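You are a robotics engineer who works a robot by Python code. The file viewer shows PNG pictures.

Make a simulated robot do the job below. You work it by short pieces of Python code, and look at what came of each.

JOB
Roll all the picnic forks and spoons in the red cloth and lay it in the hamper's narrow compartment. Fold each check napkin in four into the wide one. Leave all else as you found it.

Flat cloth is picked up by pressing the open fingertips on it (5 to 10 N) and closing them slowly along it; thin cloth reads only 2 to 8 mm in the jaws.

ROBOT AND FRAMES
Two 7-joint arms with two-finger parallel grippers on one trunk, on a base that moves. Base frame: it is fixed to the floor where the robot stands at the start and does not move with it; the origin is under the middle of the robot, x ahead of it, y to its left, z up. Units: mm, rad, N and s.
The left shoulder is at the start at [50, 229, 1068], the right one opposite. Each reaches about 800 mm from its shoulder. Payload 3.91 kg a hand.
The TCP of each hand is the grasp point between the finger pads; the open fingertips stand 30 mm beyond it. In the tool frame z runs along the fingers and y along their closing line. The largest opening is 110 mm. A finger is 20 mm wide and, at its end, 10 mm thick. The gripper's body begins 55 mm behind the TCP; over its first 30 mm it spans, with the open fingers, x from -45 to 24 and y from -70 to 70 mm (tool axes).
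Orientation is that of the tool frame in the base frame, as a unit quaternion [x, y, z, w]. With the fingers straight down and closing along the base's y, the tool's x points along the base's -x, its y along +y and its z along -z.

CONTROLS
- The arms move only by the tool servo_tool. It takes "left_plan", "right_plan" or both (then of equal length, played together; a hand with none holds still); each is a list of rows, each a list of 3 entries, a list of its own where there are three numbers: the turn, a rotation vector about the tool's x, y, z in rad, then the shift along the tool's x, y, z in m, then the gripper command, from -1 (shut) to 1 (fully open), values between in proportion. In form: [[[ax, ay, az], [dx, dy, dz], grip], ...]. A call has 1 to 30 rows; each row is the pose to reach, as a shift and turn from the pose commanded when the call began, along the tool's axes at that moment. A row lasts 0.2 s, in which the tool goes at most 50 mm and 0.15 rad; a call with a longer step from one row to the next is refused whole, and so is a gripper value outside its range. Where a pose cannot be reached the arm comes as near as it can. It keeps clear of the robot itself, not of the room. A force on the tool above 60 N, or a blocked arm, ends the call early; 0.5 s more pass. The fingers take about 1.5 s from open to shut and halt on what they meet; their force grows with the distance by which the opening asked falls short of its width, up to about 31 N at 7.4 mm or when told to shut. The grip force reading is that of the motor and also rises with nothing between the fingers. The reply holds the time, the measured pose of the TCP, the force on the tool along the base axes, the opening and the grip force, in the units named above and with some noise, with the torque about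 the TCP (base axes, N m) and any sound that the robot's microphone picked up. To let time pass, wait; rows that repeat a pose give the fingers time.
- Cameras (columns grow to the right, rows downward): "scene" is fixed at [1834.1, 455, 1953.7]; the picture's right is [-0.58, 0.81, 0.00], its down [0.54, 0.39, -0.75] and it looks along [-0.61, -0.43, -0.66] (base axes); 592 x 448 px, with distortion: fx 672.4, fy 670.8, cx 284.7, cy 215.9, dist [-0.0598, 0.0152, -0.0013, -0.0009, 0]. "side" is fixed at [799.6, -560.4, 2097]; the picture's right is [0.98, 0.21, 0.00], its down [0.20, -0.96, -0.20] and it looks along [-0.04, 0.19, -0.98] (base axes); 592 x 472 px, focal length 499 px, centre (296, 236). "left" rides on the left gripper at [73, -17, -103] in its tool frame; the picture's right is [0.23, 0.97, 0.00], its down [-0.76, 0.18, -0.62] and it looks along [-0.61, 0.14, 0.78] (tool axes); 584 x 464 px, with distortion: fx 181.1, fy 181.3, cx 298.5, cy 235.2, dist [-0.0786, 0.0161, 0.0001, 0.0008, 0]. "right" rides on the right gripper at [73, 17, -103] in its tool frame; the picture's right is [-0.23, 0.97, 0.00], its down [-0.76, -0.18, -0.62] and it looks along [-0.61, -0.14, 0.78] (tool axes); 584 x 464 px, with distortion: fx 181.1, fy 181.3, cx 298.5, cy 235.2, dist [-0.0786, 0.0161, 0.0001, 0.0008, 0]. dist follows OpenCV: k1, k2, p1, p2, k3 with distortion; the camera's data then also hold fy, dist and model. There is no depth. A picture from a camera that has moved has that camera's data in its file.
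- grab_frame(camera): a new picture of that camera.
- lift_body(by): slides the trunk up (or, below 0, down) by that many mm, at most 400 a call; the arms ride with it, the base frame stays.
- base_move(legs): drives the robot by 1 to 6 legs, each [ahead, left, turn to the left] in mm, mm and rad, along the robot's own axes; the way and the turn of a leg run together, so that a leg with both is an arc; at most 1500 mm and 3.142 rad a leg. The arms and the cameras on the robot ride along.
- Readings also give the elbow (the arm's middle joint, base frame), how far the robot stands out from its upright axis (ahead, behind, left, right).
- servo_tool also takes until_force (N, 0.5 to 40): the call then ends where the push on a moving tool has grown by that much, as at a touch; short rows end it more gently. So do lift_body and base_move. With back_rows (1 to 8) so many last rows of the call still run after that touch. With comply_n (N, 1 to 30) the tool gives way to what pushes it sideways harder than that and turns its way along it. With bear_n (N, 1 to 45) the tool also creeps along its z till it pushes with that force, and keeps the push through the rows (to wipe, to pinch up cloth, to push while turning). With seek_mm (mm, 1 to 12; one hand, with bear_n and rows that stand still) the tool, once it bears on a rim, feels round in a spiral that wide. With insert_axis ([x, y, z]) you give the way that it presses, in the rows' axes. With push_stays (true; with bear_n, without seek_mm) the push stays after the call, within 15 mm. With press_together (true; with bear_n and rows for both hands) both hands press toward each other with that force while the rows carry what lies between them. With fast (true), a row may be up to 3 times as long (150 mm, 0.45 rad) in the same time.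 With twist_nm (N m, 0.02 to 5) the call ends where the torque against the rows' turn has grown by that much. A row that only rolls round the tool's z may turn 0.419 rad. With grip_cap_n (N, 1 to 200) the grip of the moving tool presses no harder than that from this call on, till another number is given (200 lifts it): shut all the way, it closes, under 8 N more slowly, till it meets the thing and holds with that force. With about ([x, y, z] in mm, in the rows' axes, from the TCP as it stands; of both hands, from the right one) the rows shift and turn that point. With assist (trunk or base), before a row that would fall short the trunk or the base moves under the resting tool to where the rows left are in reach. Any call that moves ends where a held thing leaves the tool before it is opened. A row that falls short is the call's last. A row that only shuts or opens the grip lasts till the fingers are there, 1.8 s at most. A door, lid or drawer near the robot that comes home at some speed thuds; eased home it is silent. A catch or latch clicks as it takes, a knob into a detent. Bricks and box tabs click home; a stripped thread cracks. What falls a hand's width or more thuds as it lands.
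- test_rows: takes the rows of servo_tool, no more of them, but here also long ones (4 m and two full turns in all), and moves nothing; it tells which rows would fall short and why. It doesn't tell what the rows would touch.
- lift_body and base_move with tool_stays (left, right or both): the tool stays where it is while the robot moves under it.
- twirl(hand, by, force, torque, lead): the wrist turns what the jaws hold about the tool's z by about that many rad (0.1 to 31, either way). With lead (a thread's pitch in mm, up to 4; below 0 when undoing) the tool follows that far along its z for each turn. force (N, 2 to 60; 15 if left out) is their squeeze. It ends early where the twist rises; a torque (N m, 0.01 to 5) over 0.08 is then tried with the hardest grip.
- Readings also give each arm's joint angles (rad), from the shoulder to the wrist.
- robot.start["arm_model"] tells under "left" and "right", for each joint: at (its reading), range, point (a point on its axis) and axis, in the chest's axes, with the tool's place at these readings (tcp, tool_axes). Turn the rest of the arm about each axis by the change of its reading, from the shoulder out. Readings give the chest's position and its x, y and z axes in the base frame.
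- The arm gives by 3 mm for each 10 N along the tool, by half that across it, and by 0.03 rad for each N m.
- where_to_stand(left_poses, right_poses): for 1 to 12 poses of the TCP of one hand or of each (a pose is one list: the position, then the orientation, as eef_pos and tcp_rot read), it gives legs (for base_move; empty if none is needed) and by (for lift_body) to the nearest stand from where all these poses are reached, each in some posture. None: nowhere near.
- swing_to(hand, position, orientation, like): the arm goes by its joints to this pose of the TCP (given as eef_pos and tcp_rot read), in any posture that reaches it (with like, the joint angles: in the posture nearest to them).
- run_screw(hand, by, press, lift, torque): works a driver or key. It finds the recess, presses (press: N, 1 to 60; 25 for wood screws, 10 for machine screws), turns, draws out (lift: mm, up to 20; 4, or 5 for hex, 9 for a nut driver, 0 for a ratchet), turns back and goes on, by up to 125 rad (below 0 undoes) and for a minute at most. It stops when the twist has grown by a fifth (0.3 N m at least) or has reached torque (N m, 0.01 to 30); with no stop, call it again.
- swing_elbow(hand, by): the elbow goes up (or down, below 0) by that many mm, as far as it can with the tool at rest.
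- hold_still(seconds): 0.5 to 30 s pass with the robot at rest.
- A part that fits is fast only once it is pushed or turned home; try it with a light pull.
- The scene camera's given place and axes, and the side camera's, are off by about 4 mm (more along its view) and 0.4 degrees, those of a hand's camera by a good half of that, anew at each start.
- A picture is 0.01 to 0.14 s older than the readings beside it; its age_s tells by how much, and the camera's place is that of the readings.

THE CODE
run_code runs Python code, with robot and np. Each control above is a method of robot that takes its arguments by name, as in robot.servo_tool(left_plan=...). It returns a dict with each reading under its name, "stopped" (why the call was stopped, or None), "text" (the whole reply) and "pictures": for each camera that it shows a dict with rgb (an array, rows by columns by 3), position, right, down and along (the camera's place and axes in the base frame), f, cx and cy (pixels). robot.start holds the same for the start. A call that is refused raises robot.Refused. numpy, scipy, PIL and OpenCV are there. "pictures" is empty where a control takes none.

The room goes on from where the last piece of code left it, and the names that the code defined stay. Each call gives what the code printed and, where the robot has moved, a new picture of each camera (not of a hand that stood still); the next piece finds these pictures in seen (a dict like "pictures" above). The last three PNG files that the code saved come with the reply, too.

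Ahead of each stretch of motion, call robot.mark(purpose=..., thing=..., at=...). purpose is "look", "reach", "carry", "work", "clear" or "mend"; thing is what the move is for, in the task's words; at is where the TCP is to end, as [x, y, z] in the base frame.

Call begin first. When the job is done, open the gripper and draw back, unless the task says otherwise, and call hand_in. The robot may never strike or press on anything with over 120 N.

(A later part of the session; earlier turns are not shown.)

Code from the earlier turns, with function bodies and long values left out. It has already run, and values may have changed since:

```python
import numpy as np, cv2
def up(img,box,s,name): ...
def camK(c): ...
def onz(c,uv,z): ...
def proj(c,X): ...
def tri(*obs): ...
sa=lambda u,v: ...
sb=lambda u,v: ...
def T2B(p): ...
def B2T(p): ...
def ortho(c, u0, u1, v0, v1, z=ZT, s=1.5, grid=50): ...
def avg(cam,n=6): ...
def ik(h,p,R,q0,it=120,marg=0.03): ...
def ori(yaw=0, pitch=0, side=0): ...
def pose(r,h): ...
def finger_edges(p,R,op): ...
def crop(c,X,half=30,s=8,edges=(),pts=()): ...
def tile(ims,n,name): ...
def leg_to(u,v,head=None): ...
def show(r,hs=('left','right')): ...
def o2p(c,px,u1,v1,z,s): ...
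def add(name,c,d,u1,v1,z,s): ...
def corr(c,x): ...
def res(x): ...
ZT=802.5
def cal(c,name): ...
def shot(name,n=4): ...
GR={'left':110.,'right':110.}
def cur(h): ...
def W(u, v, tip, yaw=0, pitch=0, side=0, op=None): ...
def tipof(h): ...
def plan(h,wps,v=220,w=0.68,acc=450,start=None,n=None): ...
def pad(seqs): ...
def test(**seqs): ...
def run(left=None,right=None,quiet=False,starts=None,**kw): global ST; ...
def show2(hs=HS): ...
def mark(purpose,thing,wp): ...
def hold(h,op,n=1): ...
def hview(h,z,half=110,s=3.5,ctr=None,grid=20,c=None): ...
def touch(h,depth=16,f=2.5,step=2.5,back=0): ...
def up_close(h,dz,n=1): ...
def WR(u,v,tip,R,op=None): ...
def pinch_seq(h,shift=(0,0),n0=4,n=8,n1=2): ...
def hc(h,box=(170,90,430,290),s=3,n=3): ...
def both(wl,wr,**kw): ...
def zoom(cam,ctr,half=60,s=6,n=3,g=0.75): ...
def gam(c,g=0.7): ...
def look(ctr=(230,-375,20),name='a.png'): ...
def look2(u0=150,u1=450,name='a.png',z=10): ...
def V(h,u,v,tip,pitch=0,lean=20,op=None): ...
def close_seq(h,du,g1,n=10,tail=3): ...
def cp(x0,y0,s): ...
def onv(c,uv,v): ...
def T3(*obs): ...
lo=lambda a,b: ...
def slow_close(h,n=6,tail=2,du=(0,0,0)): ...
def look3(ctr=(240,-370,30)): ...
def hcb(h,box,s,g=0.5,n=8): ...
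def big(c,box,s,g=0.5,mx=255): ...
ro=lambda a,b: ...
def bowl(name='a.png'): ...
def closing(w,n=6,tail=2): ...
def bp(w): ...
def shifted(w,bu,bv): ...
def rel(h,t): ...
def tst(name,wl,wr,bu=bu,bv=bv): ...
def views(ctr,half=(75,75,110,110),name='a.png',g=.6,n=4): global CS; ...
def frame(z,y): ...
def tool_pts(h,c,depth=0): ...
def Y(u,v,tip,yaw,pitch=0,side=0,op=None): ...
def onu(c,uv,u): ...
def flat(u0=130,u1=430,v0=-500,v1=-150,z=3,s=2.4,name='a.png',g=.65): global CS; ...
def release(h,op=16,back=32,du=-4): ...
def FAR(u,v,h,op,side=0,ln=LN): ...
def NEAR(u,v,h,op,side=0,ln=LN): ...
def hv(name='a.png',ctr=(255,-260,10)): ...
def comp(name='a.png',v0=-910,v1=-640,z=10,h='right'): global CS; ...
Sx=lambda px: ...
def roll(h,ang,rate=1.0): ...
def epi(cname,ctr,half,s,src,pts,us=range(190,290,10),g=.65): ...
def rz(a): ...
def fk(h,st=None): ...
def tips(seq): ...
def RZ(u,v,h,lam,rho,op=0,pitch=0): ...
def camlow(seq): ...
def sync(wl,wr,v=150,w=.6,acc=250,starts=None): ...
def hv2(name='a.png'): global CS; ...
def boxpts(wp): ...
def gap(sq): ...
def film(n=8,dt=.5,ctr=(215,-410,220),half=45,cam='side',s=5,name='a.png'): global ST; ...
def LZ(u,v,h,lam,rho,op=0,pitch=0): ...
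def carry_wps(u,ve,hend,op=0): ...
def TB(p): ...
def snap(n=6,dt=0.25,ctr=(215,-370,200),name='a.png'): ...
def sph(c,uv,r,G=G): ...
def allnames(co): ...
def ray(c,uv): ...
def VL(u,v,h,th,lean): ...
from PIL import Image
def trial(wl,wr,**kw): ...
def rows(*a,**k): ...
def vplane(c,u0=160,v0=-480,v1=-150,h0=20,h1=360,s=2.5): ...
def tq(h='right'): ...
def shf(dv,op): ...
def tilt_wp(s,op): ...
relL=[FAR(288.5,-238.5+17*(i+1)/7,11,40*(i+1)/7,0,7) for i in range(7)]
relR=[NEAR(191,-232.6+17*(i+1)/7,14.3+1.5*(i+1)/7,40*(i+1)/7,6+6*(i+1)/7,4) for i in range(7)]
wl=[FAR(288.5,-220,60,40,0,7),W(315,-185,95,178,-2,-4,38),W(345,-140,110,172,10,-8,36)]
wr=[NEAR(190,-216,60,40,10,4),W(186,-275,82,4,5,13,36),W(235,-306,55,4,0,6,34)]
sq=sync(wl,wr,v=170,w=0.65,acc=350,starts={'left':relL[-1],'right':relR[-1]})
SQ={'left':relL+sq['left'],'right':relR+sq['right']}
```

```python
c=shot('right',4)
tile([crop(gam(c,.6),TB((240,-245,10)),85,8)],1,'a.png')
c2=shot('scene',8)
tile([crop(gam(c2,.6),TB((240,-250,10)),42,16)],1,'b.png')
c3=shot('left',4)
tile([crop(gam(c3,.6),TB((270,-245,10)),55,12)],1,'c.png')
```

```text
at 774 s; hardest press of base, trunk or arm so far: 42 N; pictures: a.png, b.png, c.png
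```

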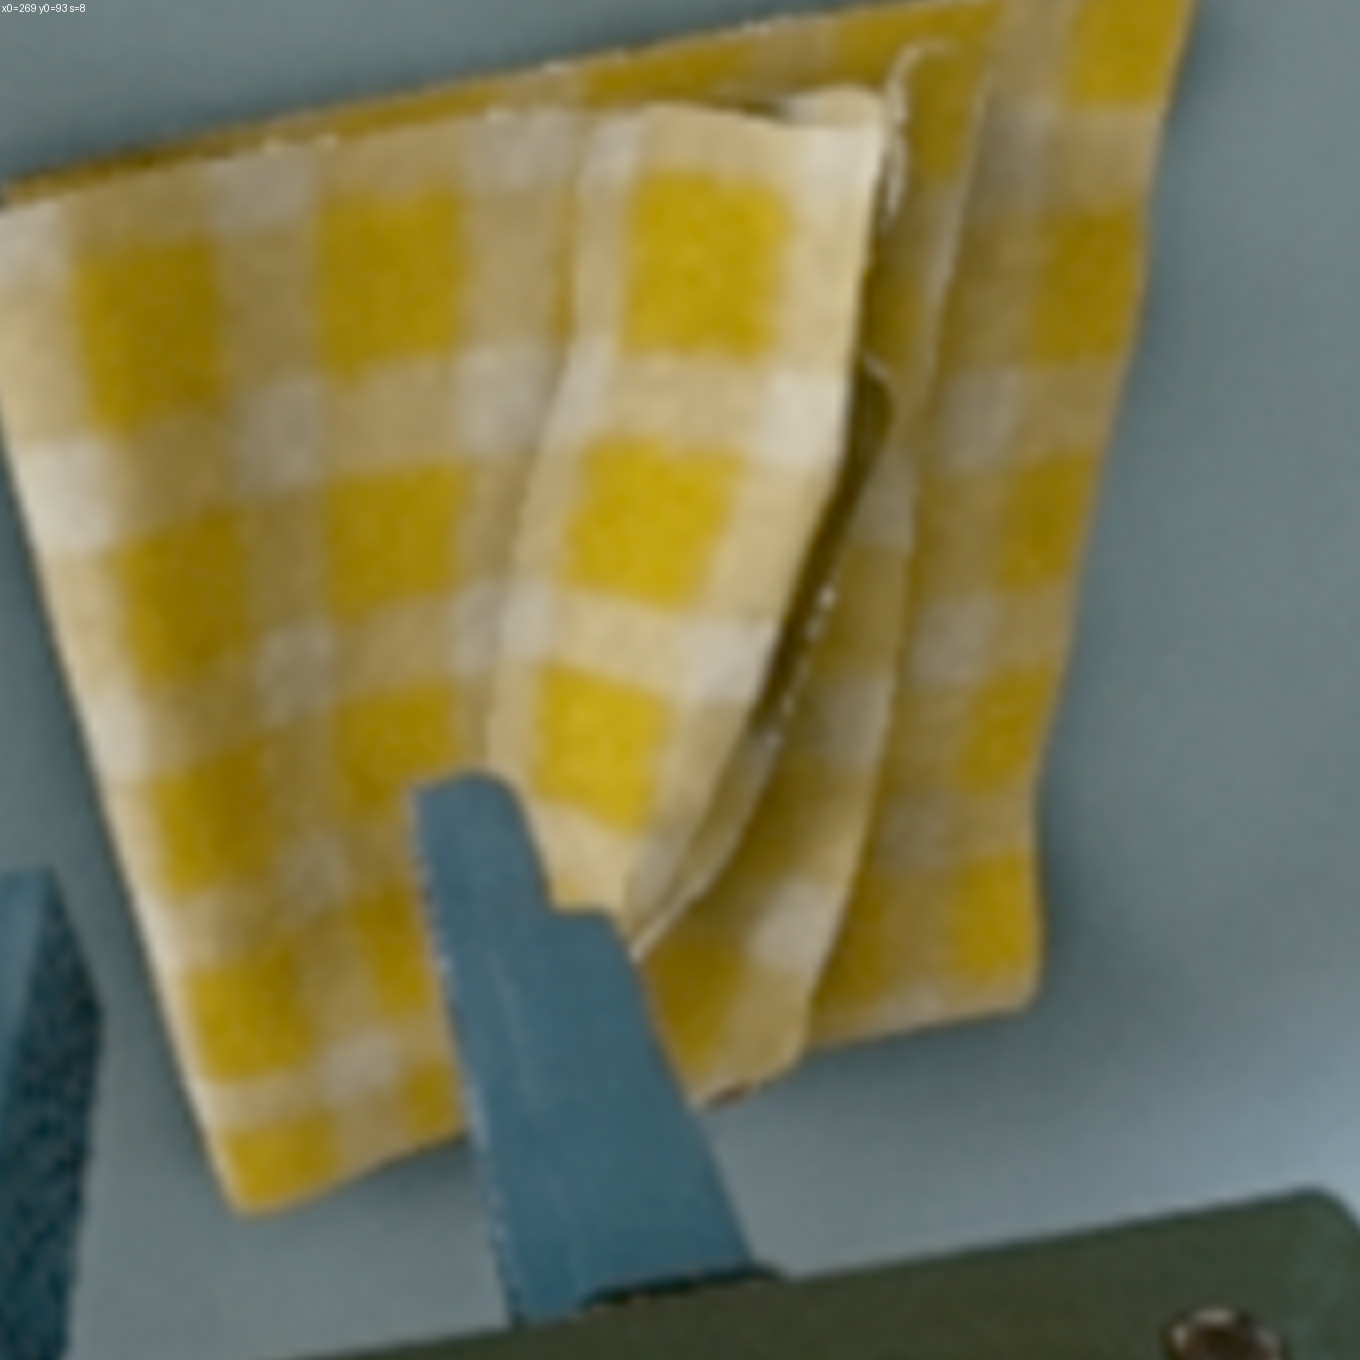

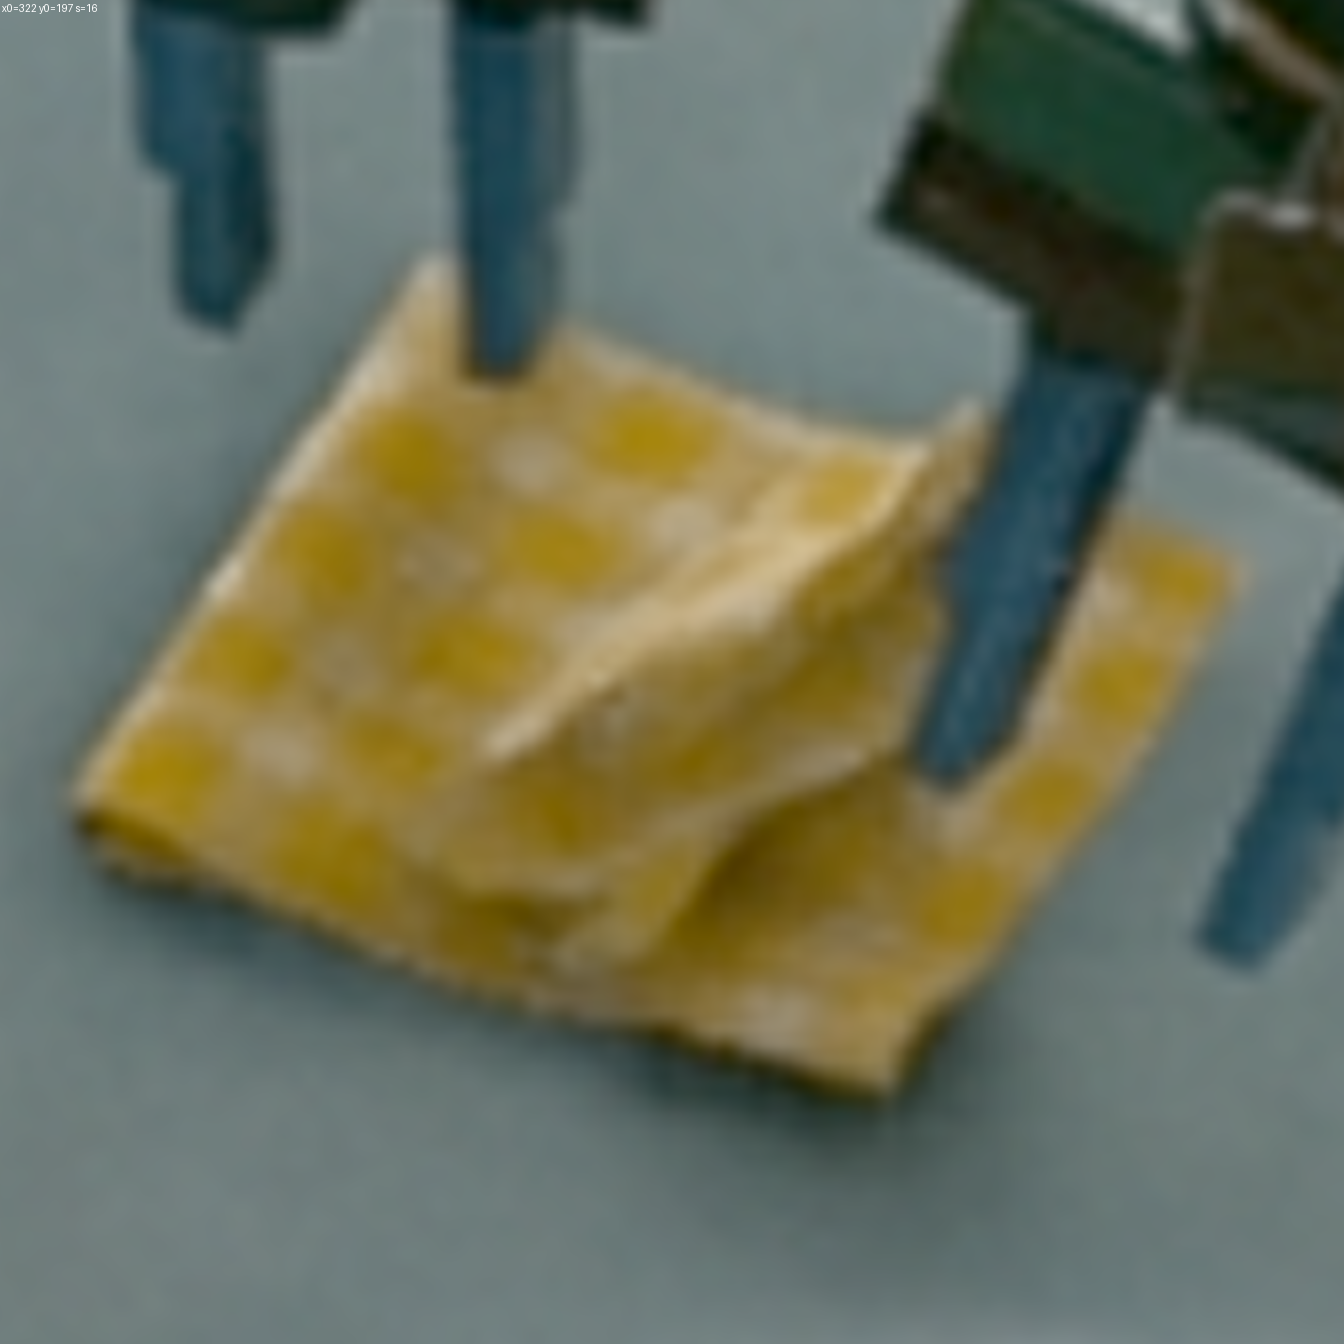

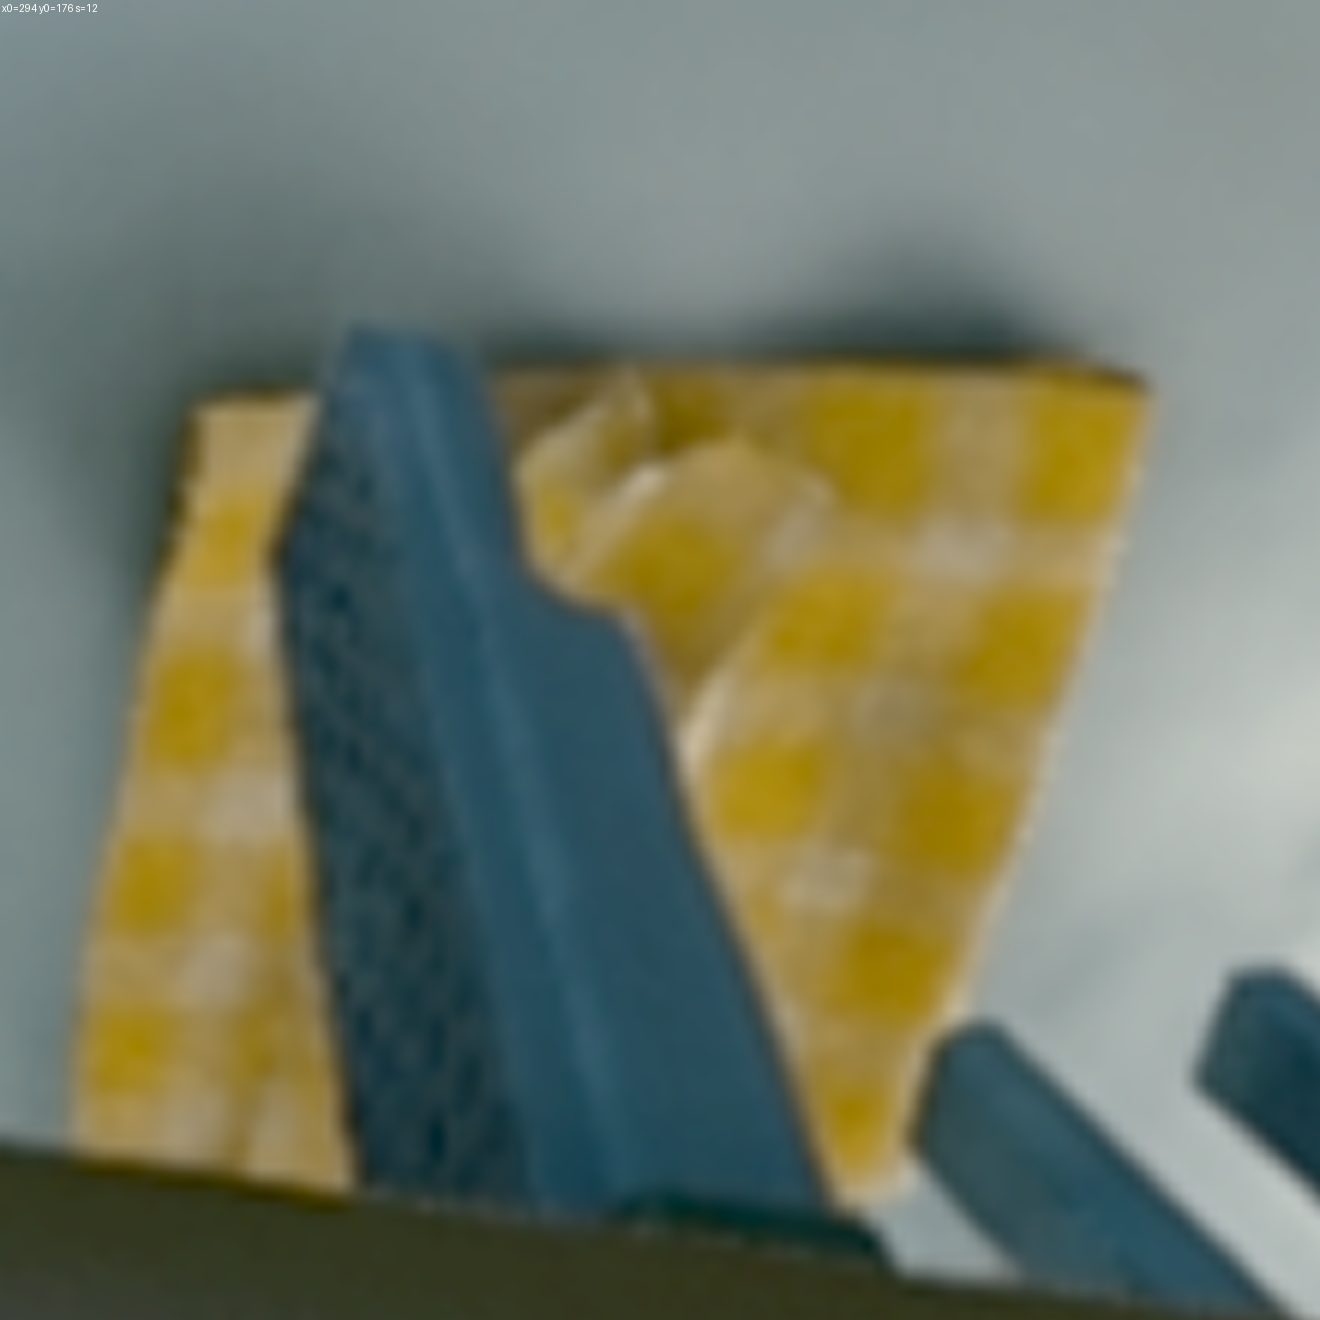

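```python
wp=W(243,-307,9,3.3,0,5.5,34)
mark('reach','yellow check napkin',wp)
run(right=plan('right',[wp],v=110,acc=300))
c=shot('right',3)
tile([crop(gam(c,.6),TB((243,-300,5)),95,6),ortho(gam(c,.6),150,340,-380,-190,z=ZT+5,s=5,grid=50)],2,'a.png')
```

```text
t 775.1 stopped: None ["right joints allow a turn about the tool's z of: [5.236, -1.047]", 'hardest press of base, trunk or arm so far: 42 N', 'stops so far: 1']
  right tip [ 243.  -306.4   10. ] z [ 0.   0.1 -1. ] y [-0.06  0.99  0.1 ] F [ 0.5 -0.6 -0.1] op 35.6 gf 0.0 q [ 1.6  -0.15 -1.96  1.17 -1.36  1.13 -1.93]
at 775 s; hardest press of base, trunk or arm so far: 42 N; pictures: scene, right, side
```

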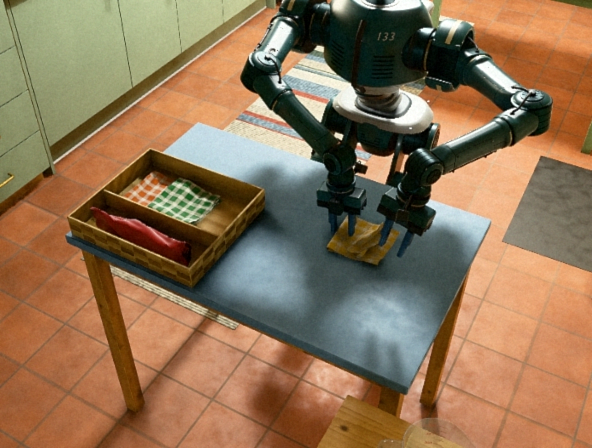

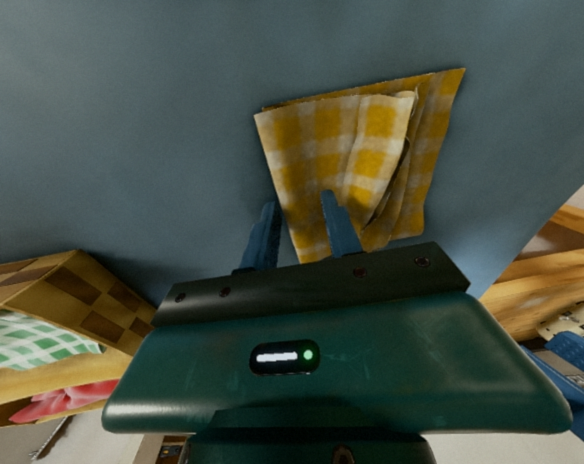

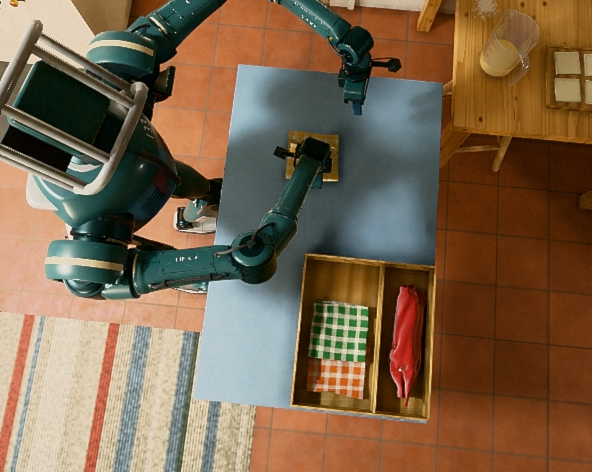

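```python
mark('reach','yellow check napkin',W(242,-294,2,3.3,0,5.5,0))
run(right=pinch_seq('right',(-1,13),n0=3,n=7),bear_n=6)
c=shot('right',3)
tile([crop(gam(c,.6),T2B(tipof('right')+[0,0,ZT]),110,5),crop(gam(shot('scene',4),.6),TB((240,-260,10)),46,12)],2,'b.png')
```

```text
t 777.6 stopped: None ["right joints allow a turn about the tool's z of: [5.061, -1.047]", 'hardest press of base, trunk or arm so far: 42 N', 'stops so far: 1']
  right tip [ 242.7 -292.3    1.6] z [ 0.01  0.1  -1.  ] y [-0.06  0.99  0.1 ] F [ 1.1 -2.2  5.9] op 4.4 gf 7.2 q [ 1.57 -0.2  -1.96  1.1  -1.36  1.13 -1.94]
at 778 s; hardest press of base, trunk or arm so far: 42 N; pictures: scene, right, side
```

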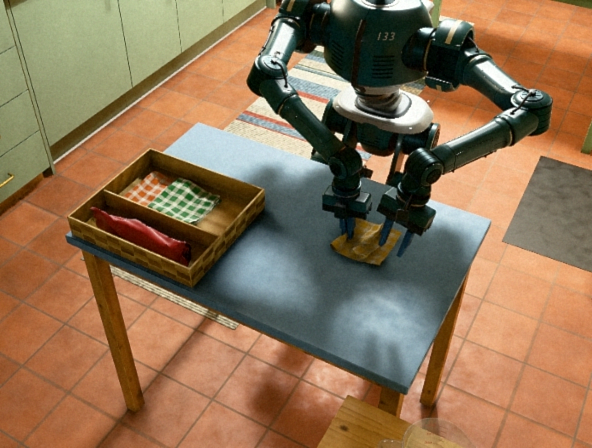

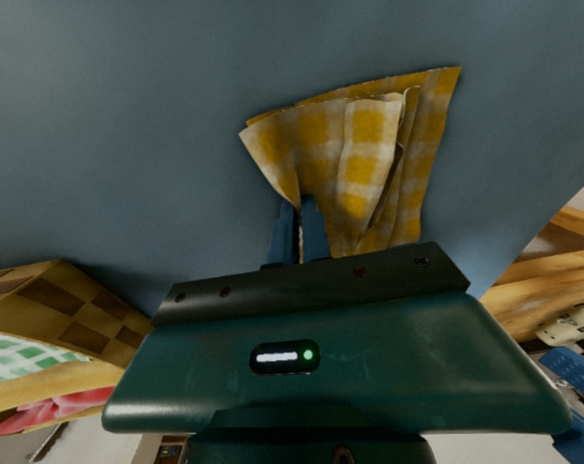

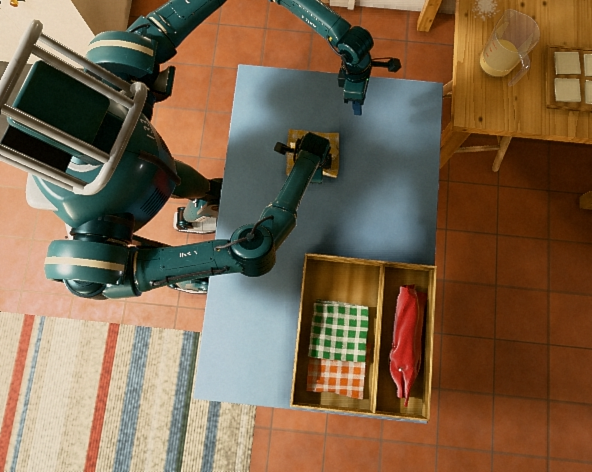

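```python
import os
print(os.getcwd(), [(f,os.path.getsize(f),Image.open(f).size) for f in ('a.png','b.png')])
c=shot('right',3)
tile([crop(gam(c,.6),T2B(tipof('right')+[0,0,ZT]),110,4),crop(gam(shot('scene',4),.6),TB((240,-260,10)),44,10)],2,'c.png')
```

```text
/workdir/runs/start0 [('a.png', 1341137, (2280, 1140)), ('b.png', 1370824, (2208, 1104))]
at 778 s; hardest press of base, trunk or arm so far: 42 N; pictures: c.png
```

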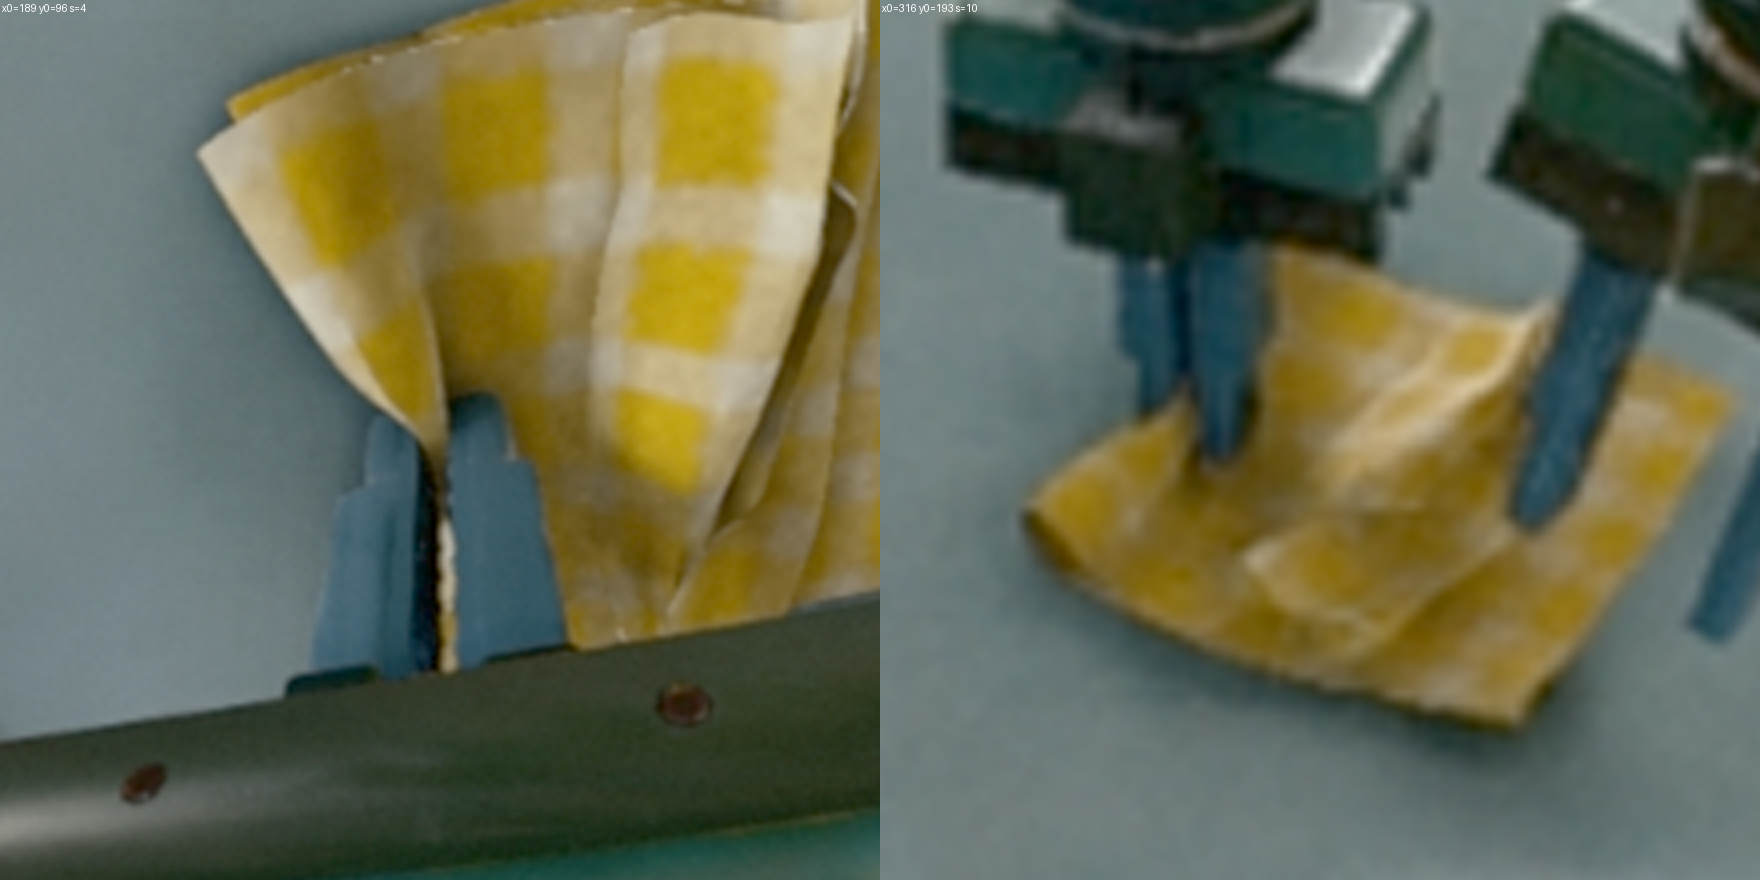

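```python
ve=-672
wps=[W(242,-283,45,3,0,5.5,0),W(241,-262,115,2,0,5,0),W(252,-280,190,1,0,4,0),W(290,-380,220,0,0,4,0),W(335,-490,220,0,0,6,0),W(344,ve+140,200,0,0,7,0)]
sq=plan('right',wps,v=190,acc=350)
pl,Rl=cur('left')
print(gap({'left':[(pl,Rl,36)]*len(sq),'right':sq}))
print(tips(sq).round(0))
test(right=sq)
comp('a.png',v0=-910,v1=-520)
```

```text
[49, 35, 21, 10, 22, 26, 57, 87, 119, 152, 185, 218, 253, 274, 283]
[[ 243. -290.   13.]
 [ 242. -285.   38.]
 [ 242. -273.   72.]
 [ 241. -263.  107.]
 [ 243. -265.  144.]
 [ 249. -274.  179.]
 [ 260. -299.  202.]
 [ 272. -331.  213.]
 [ 284. -366.  219.]
 [ 298. -400.  220.]
 [ 313. -433.  220.]
 [ 327. -466.  220.]
 [ 338. -501.  218.]
 [ 342. -523.  206.]
 [ 344. -532.  200.]]
15 rows: every row is in reach
at 778 s; hardest press of base, trunk or arm so far: 42 N; pictures: scene, side, a.png
```

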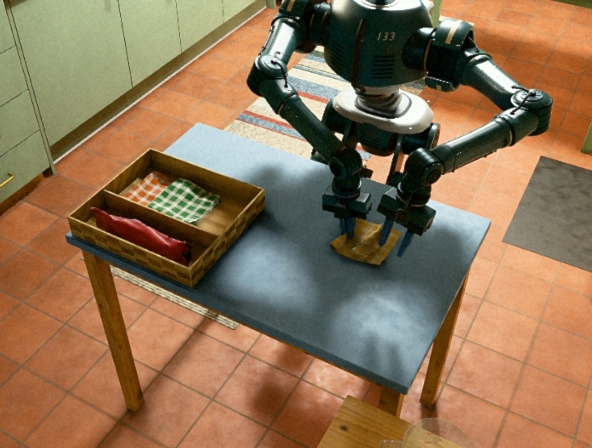

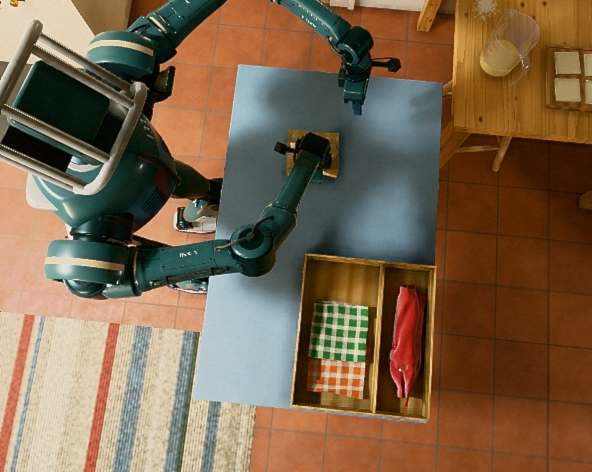

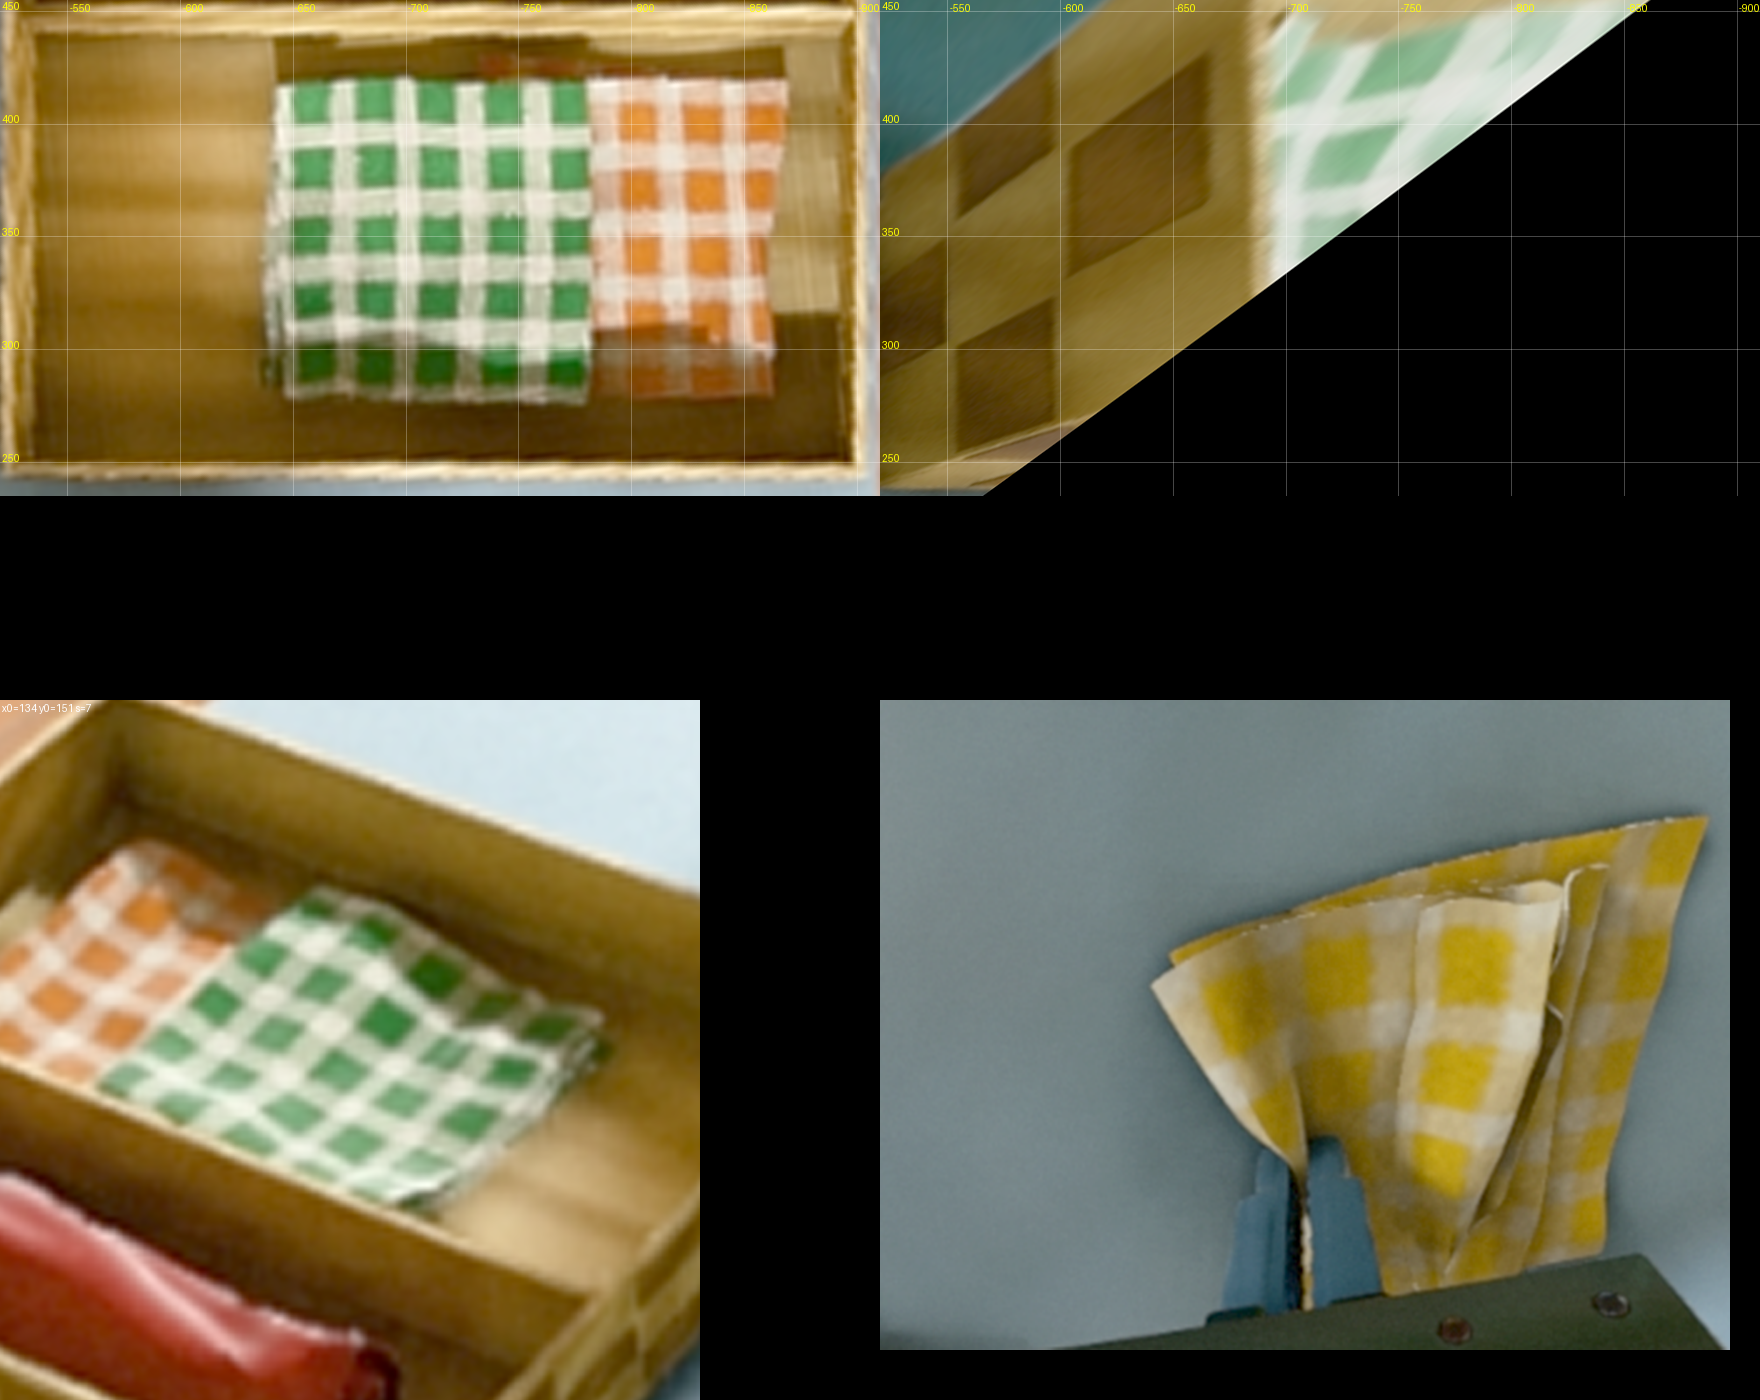

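```python
ve=-692
wps=[W(241,-288,45,3,0,5.5,0),W(236,-280,115,2,0,5.5,0),W(246,-298,188,1,0,5,0),W(290,-390,220,0,0,5,0),W(335,-505,220,0,0,6,0),W(344,-560,205,0,0,7,0)]
sq=plan('right',wps,v=190,acc=350)
g_=gap({'left':[(pl,Rl,36)]*len(sq),'right':sq});print(g_)
assert min(g_)>=20
mark('carry','yellow check napkin',wps[-1])
run(right=sq)
views((344,-560,140),(60,70,110,130),'c.png')
```

```text
[50, 38, 31, 27, 38, 49, 80, 109, 141, 174, 207, 242, 277, 301, 311]
t 781.0 stopped: None ["right joints allow a turn about the tool's z of: [5.585, -0.524]", 'hardest press of base, trunk or arm so far: 42 N', 'stops so far: 1']
  right tip [ 345.  -559.8  201.4] z [-0.01  0.12 -0.99] y [-0.    0.99  0.12] F [ 0.2 -0.6 -0.4] op 3.9 gf 5.0 q [ 1.86  0.46 -1.77  1.23 -1.21  1.52 -2.4 ]
at 781 s; hardest press of base, trunk or arm so far: 42 N; pictures: scene, right, side, c.png
```

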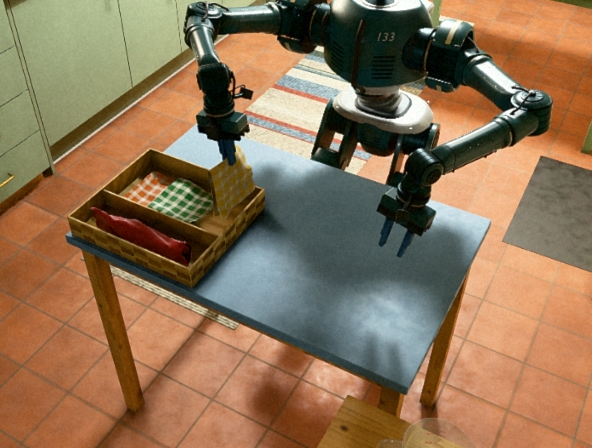

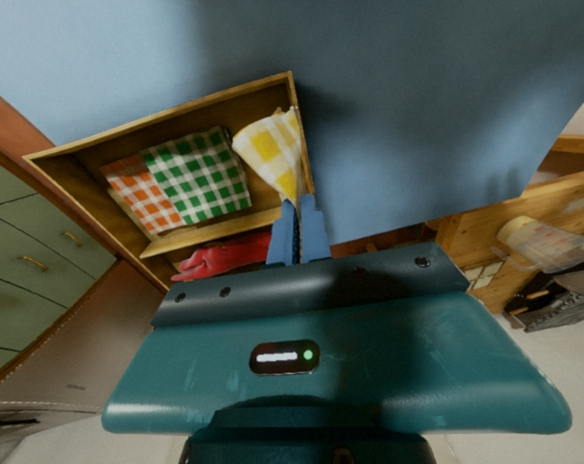

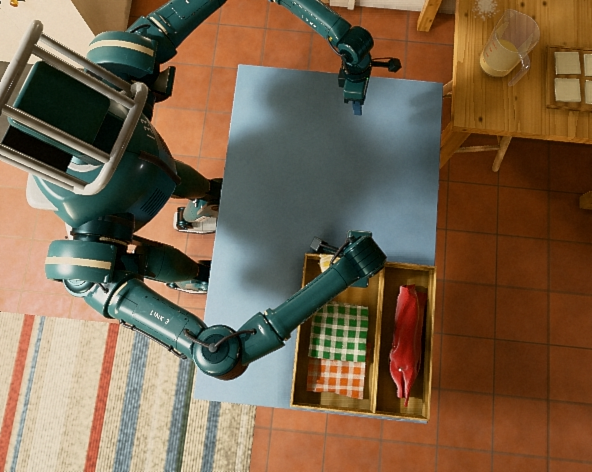

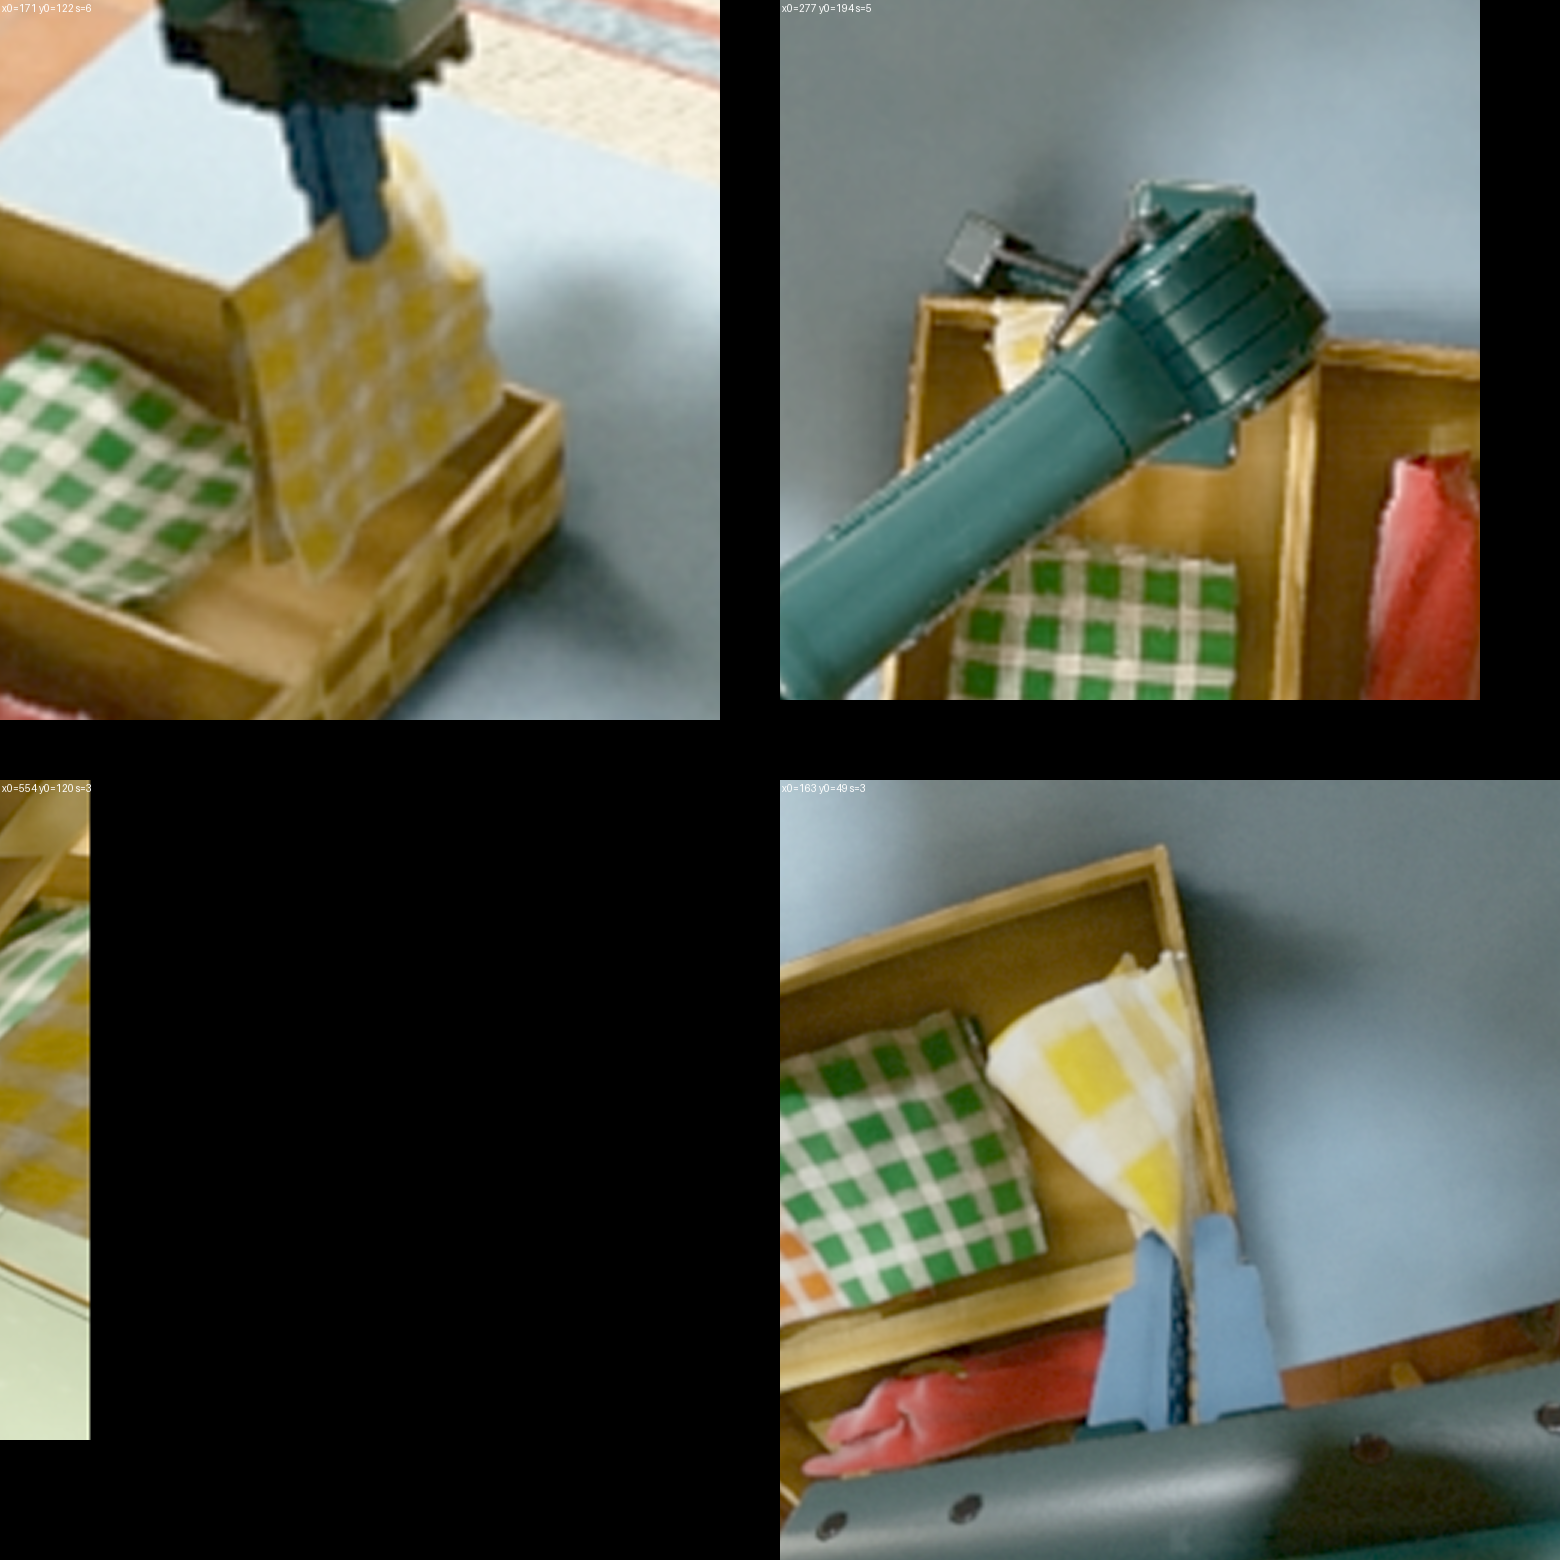

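```python
cS=shot('scene',10);cR=shot('right',4);cL=shot('left',4);cD=shot('side',8)
tile([crop(gam(cS,.7),TB((344,-560,140)),45,11),crop(gam(cR,.9),TB((290,-565,160)),55,9)],2,'a.png')
im=Image.fromarray(np.clip(gam(cL,.7)['rgb'],0,255).astype(np.uint8)).crop((484,100,584,300)).resize((700,1400),Image.LANCZOS)
tile([im,crop(gam(cD,.9),TB((285,-560,140)),25,16)],2,'b.png')
```

```text
at 781 s; hardest press of base, trunk or arm so far: 42 N; pictures: a.png, b.png
```

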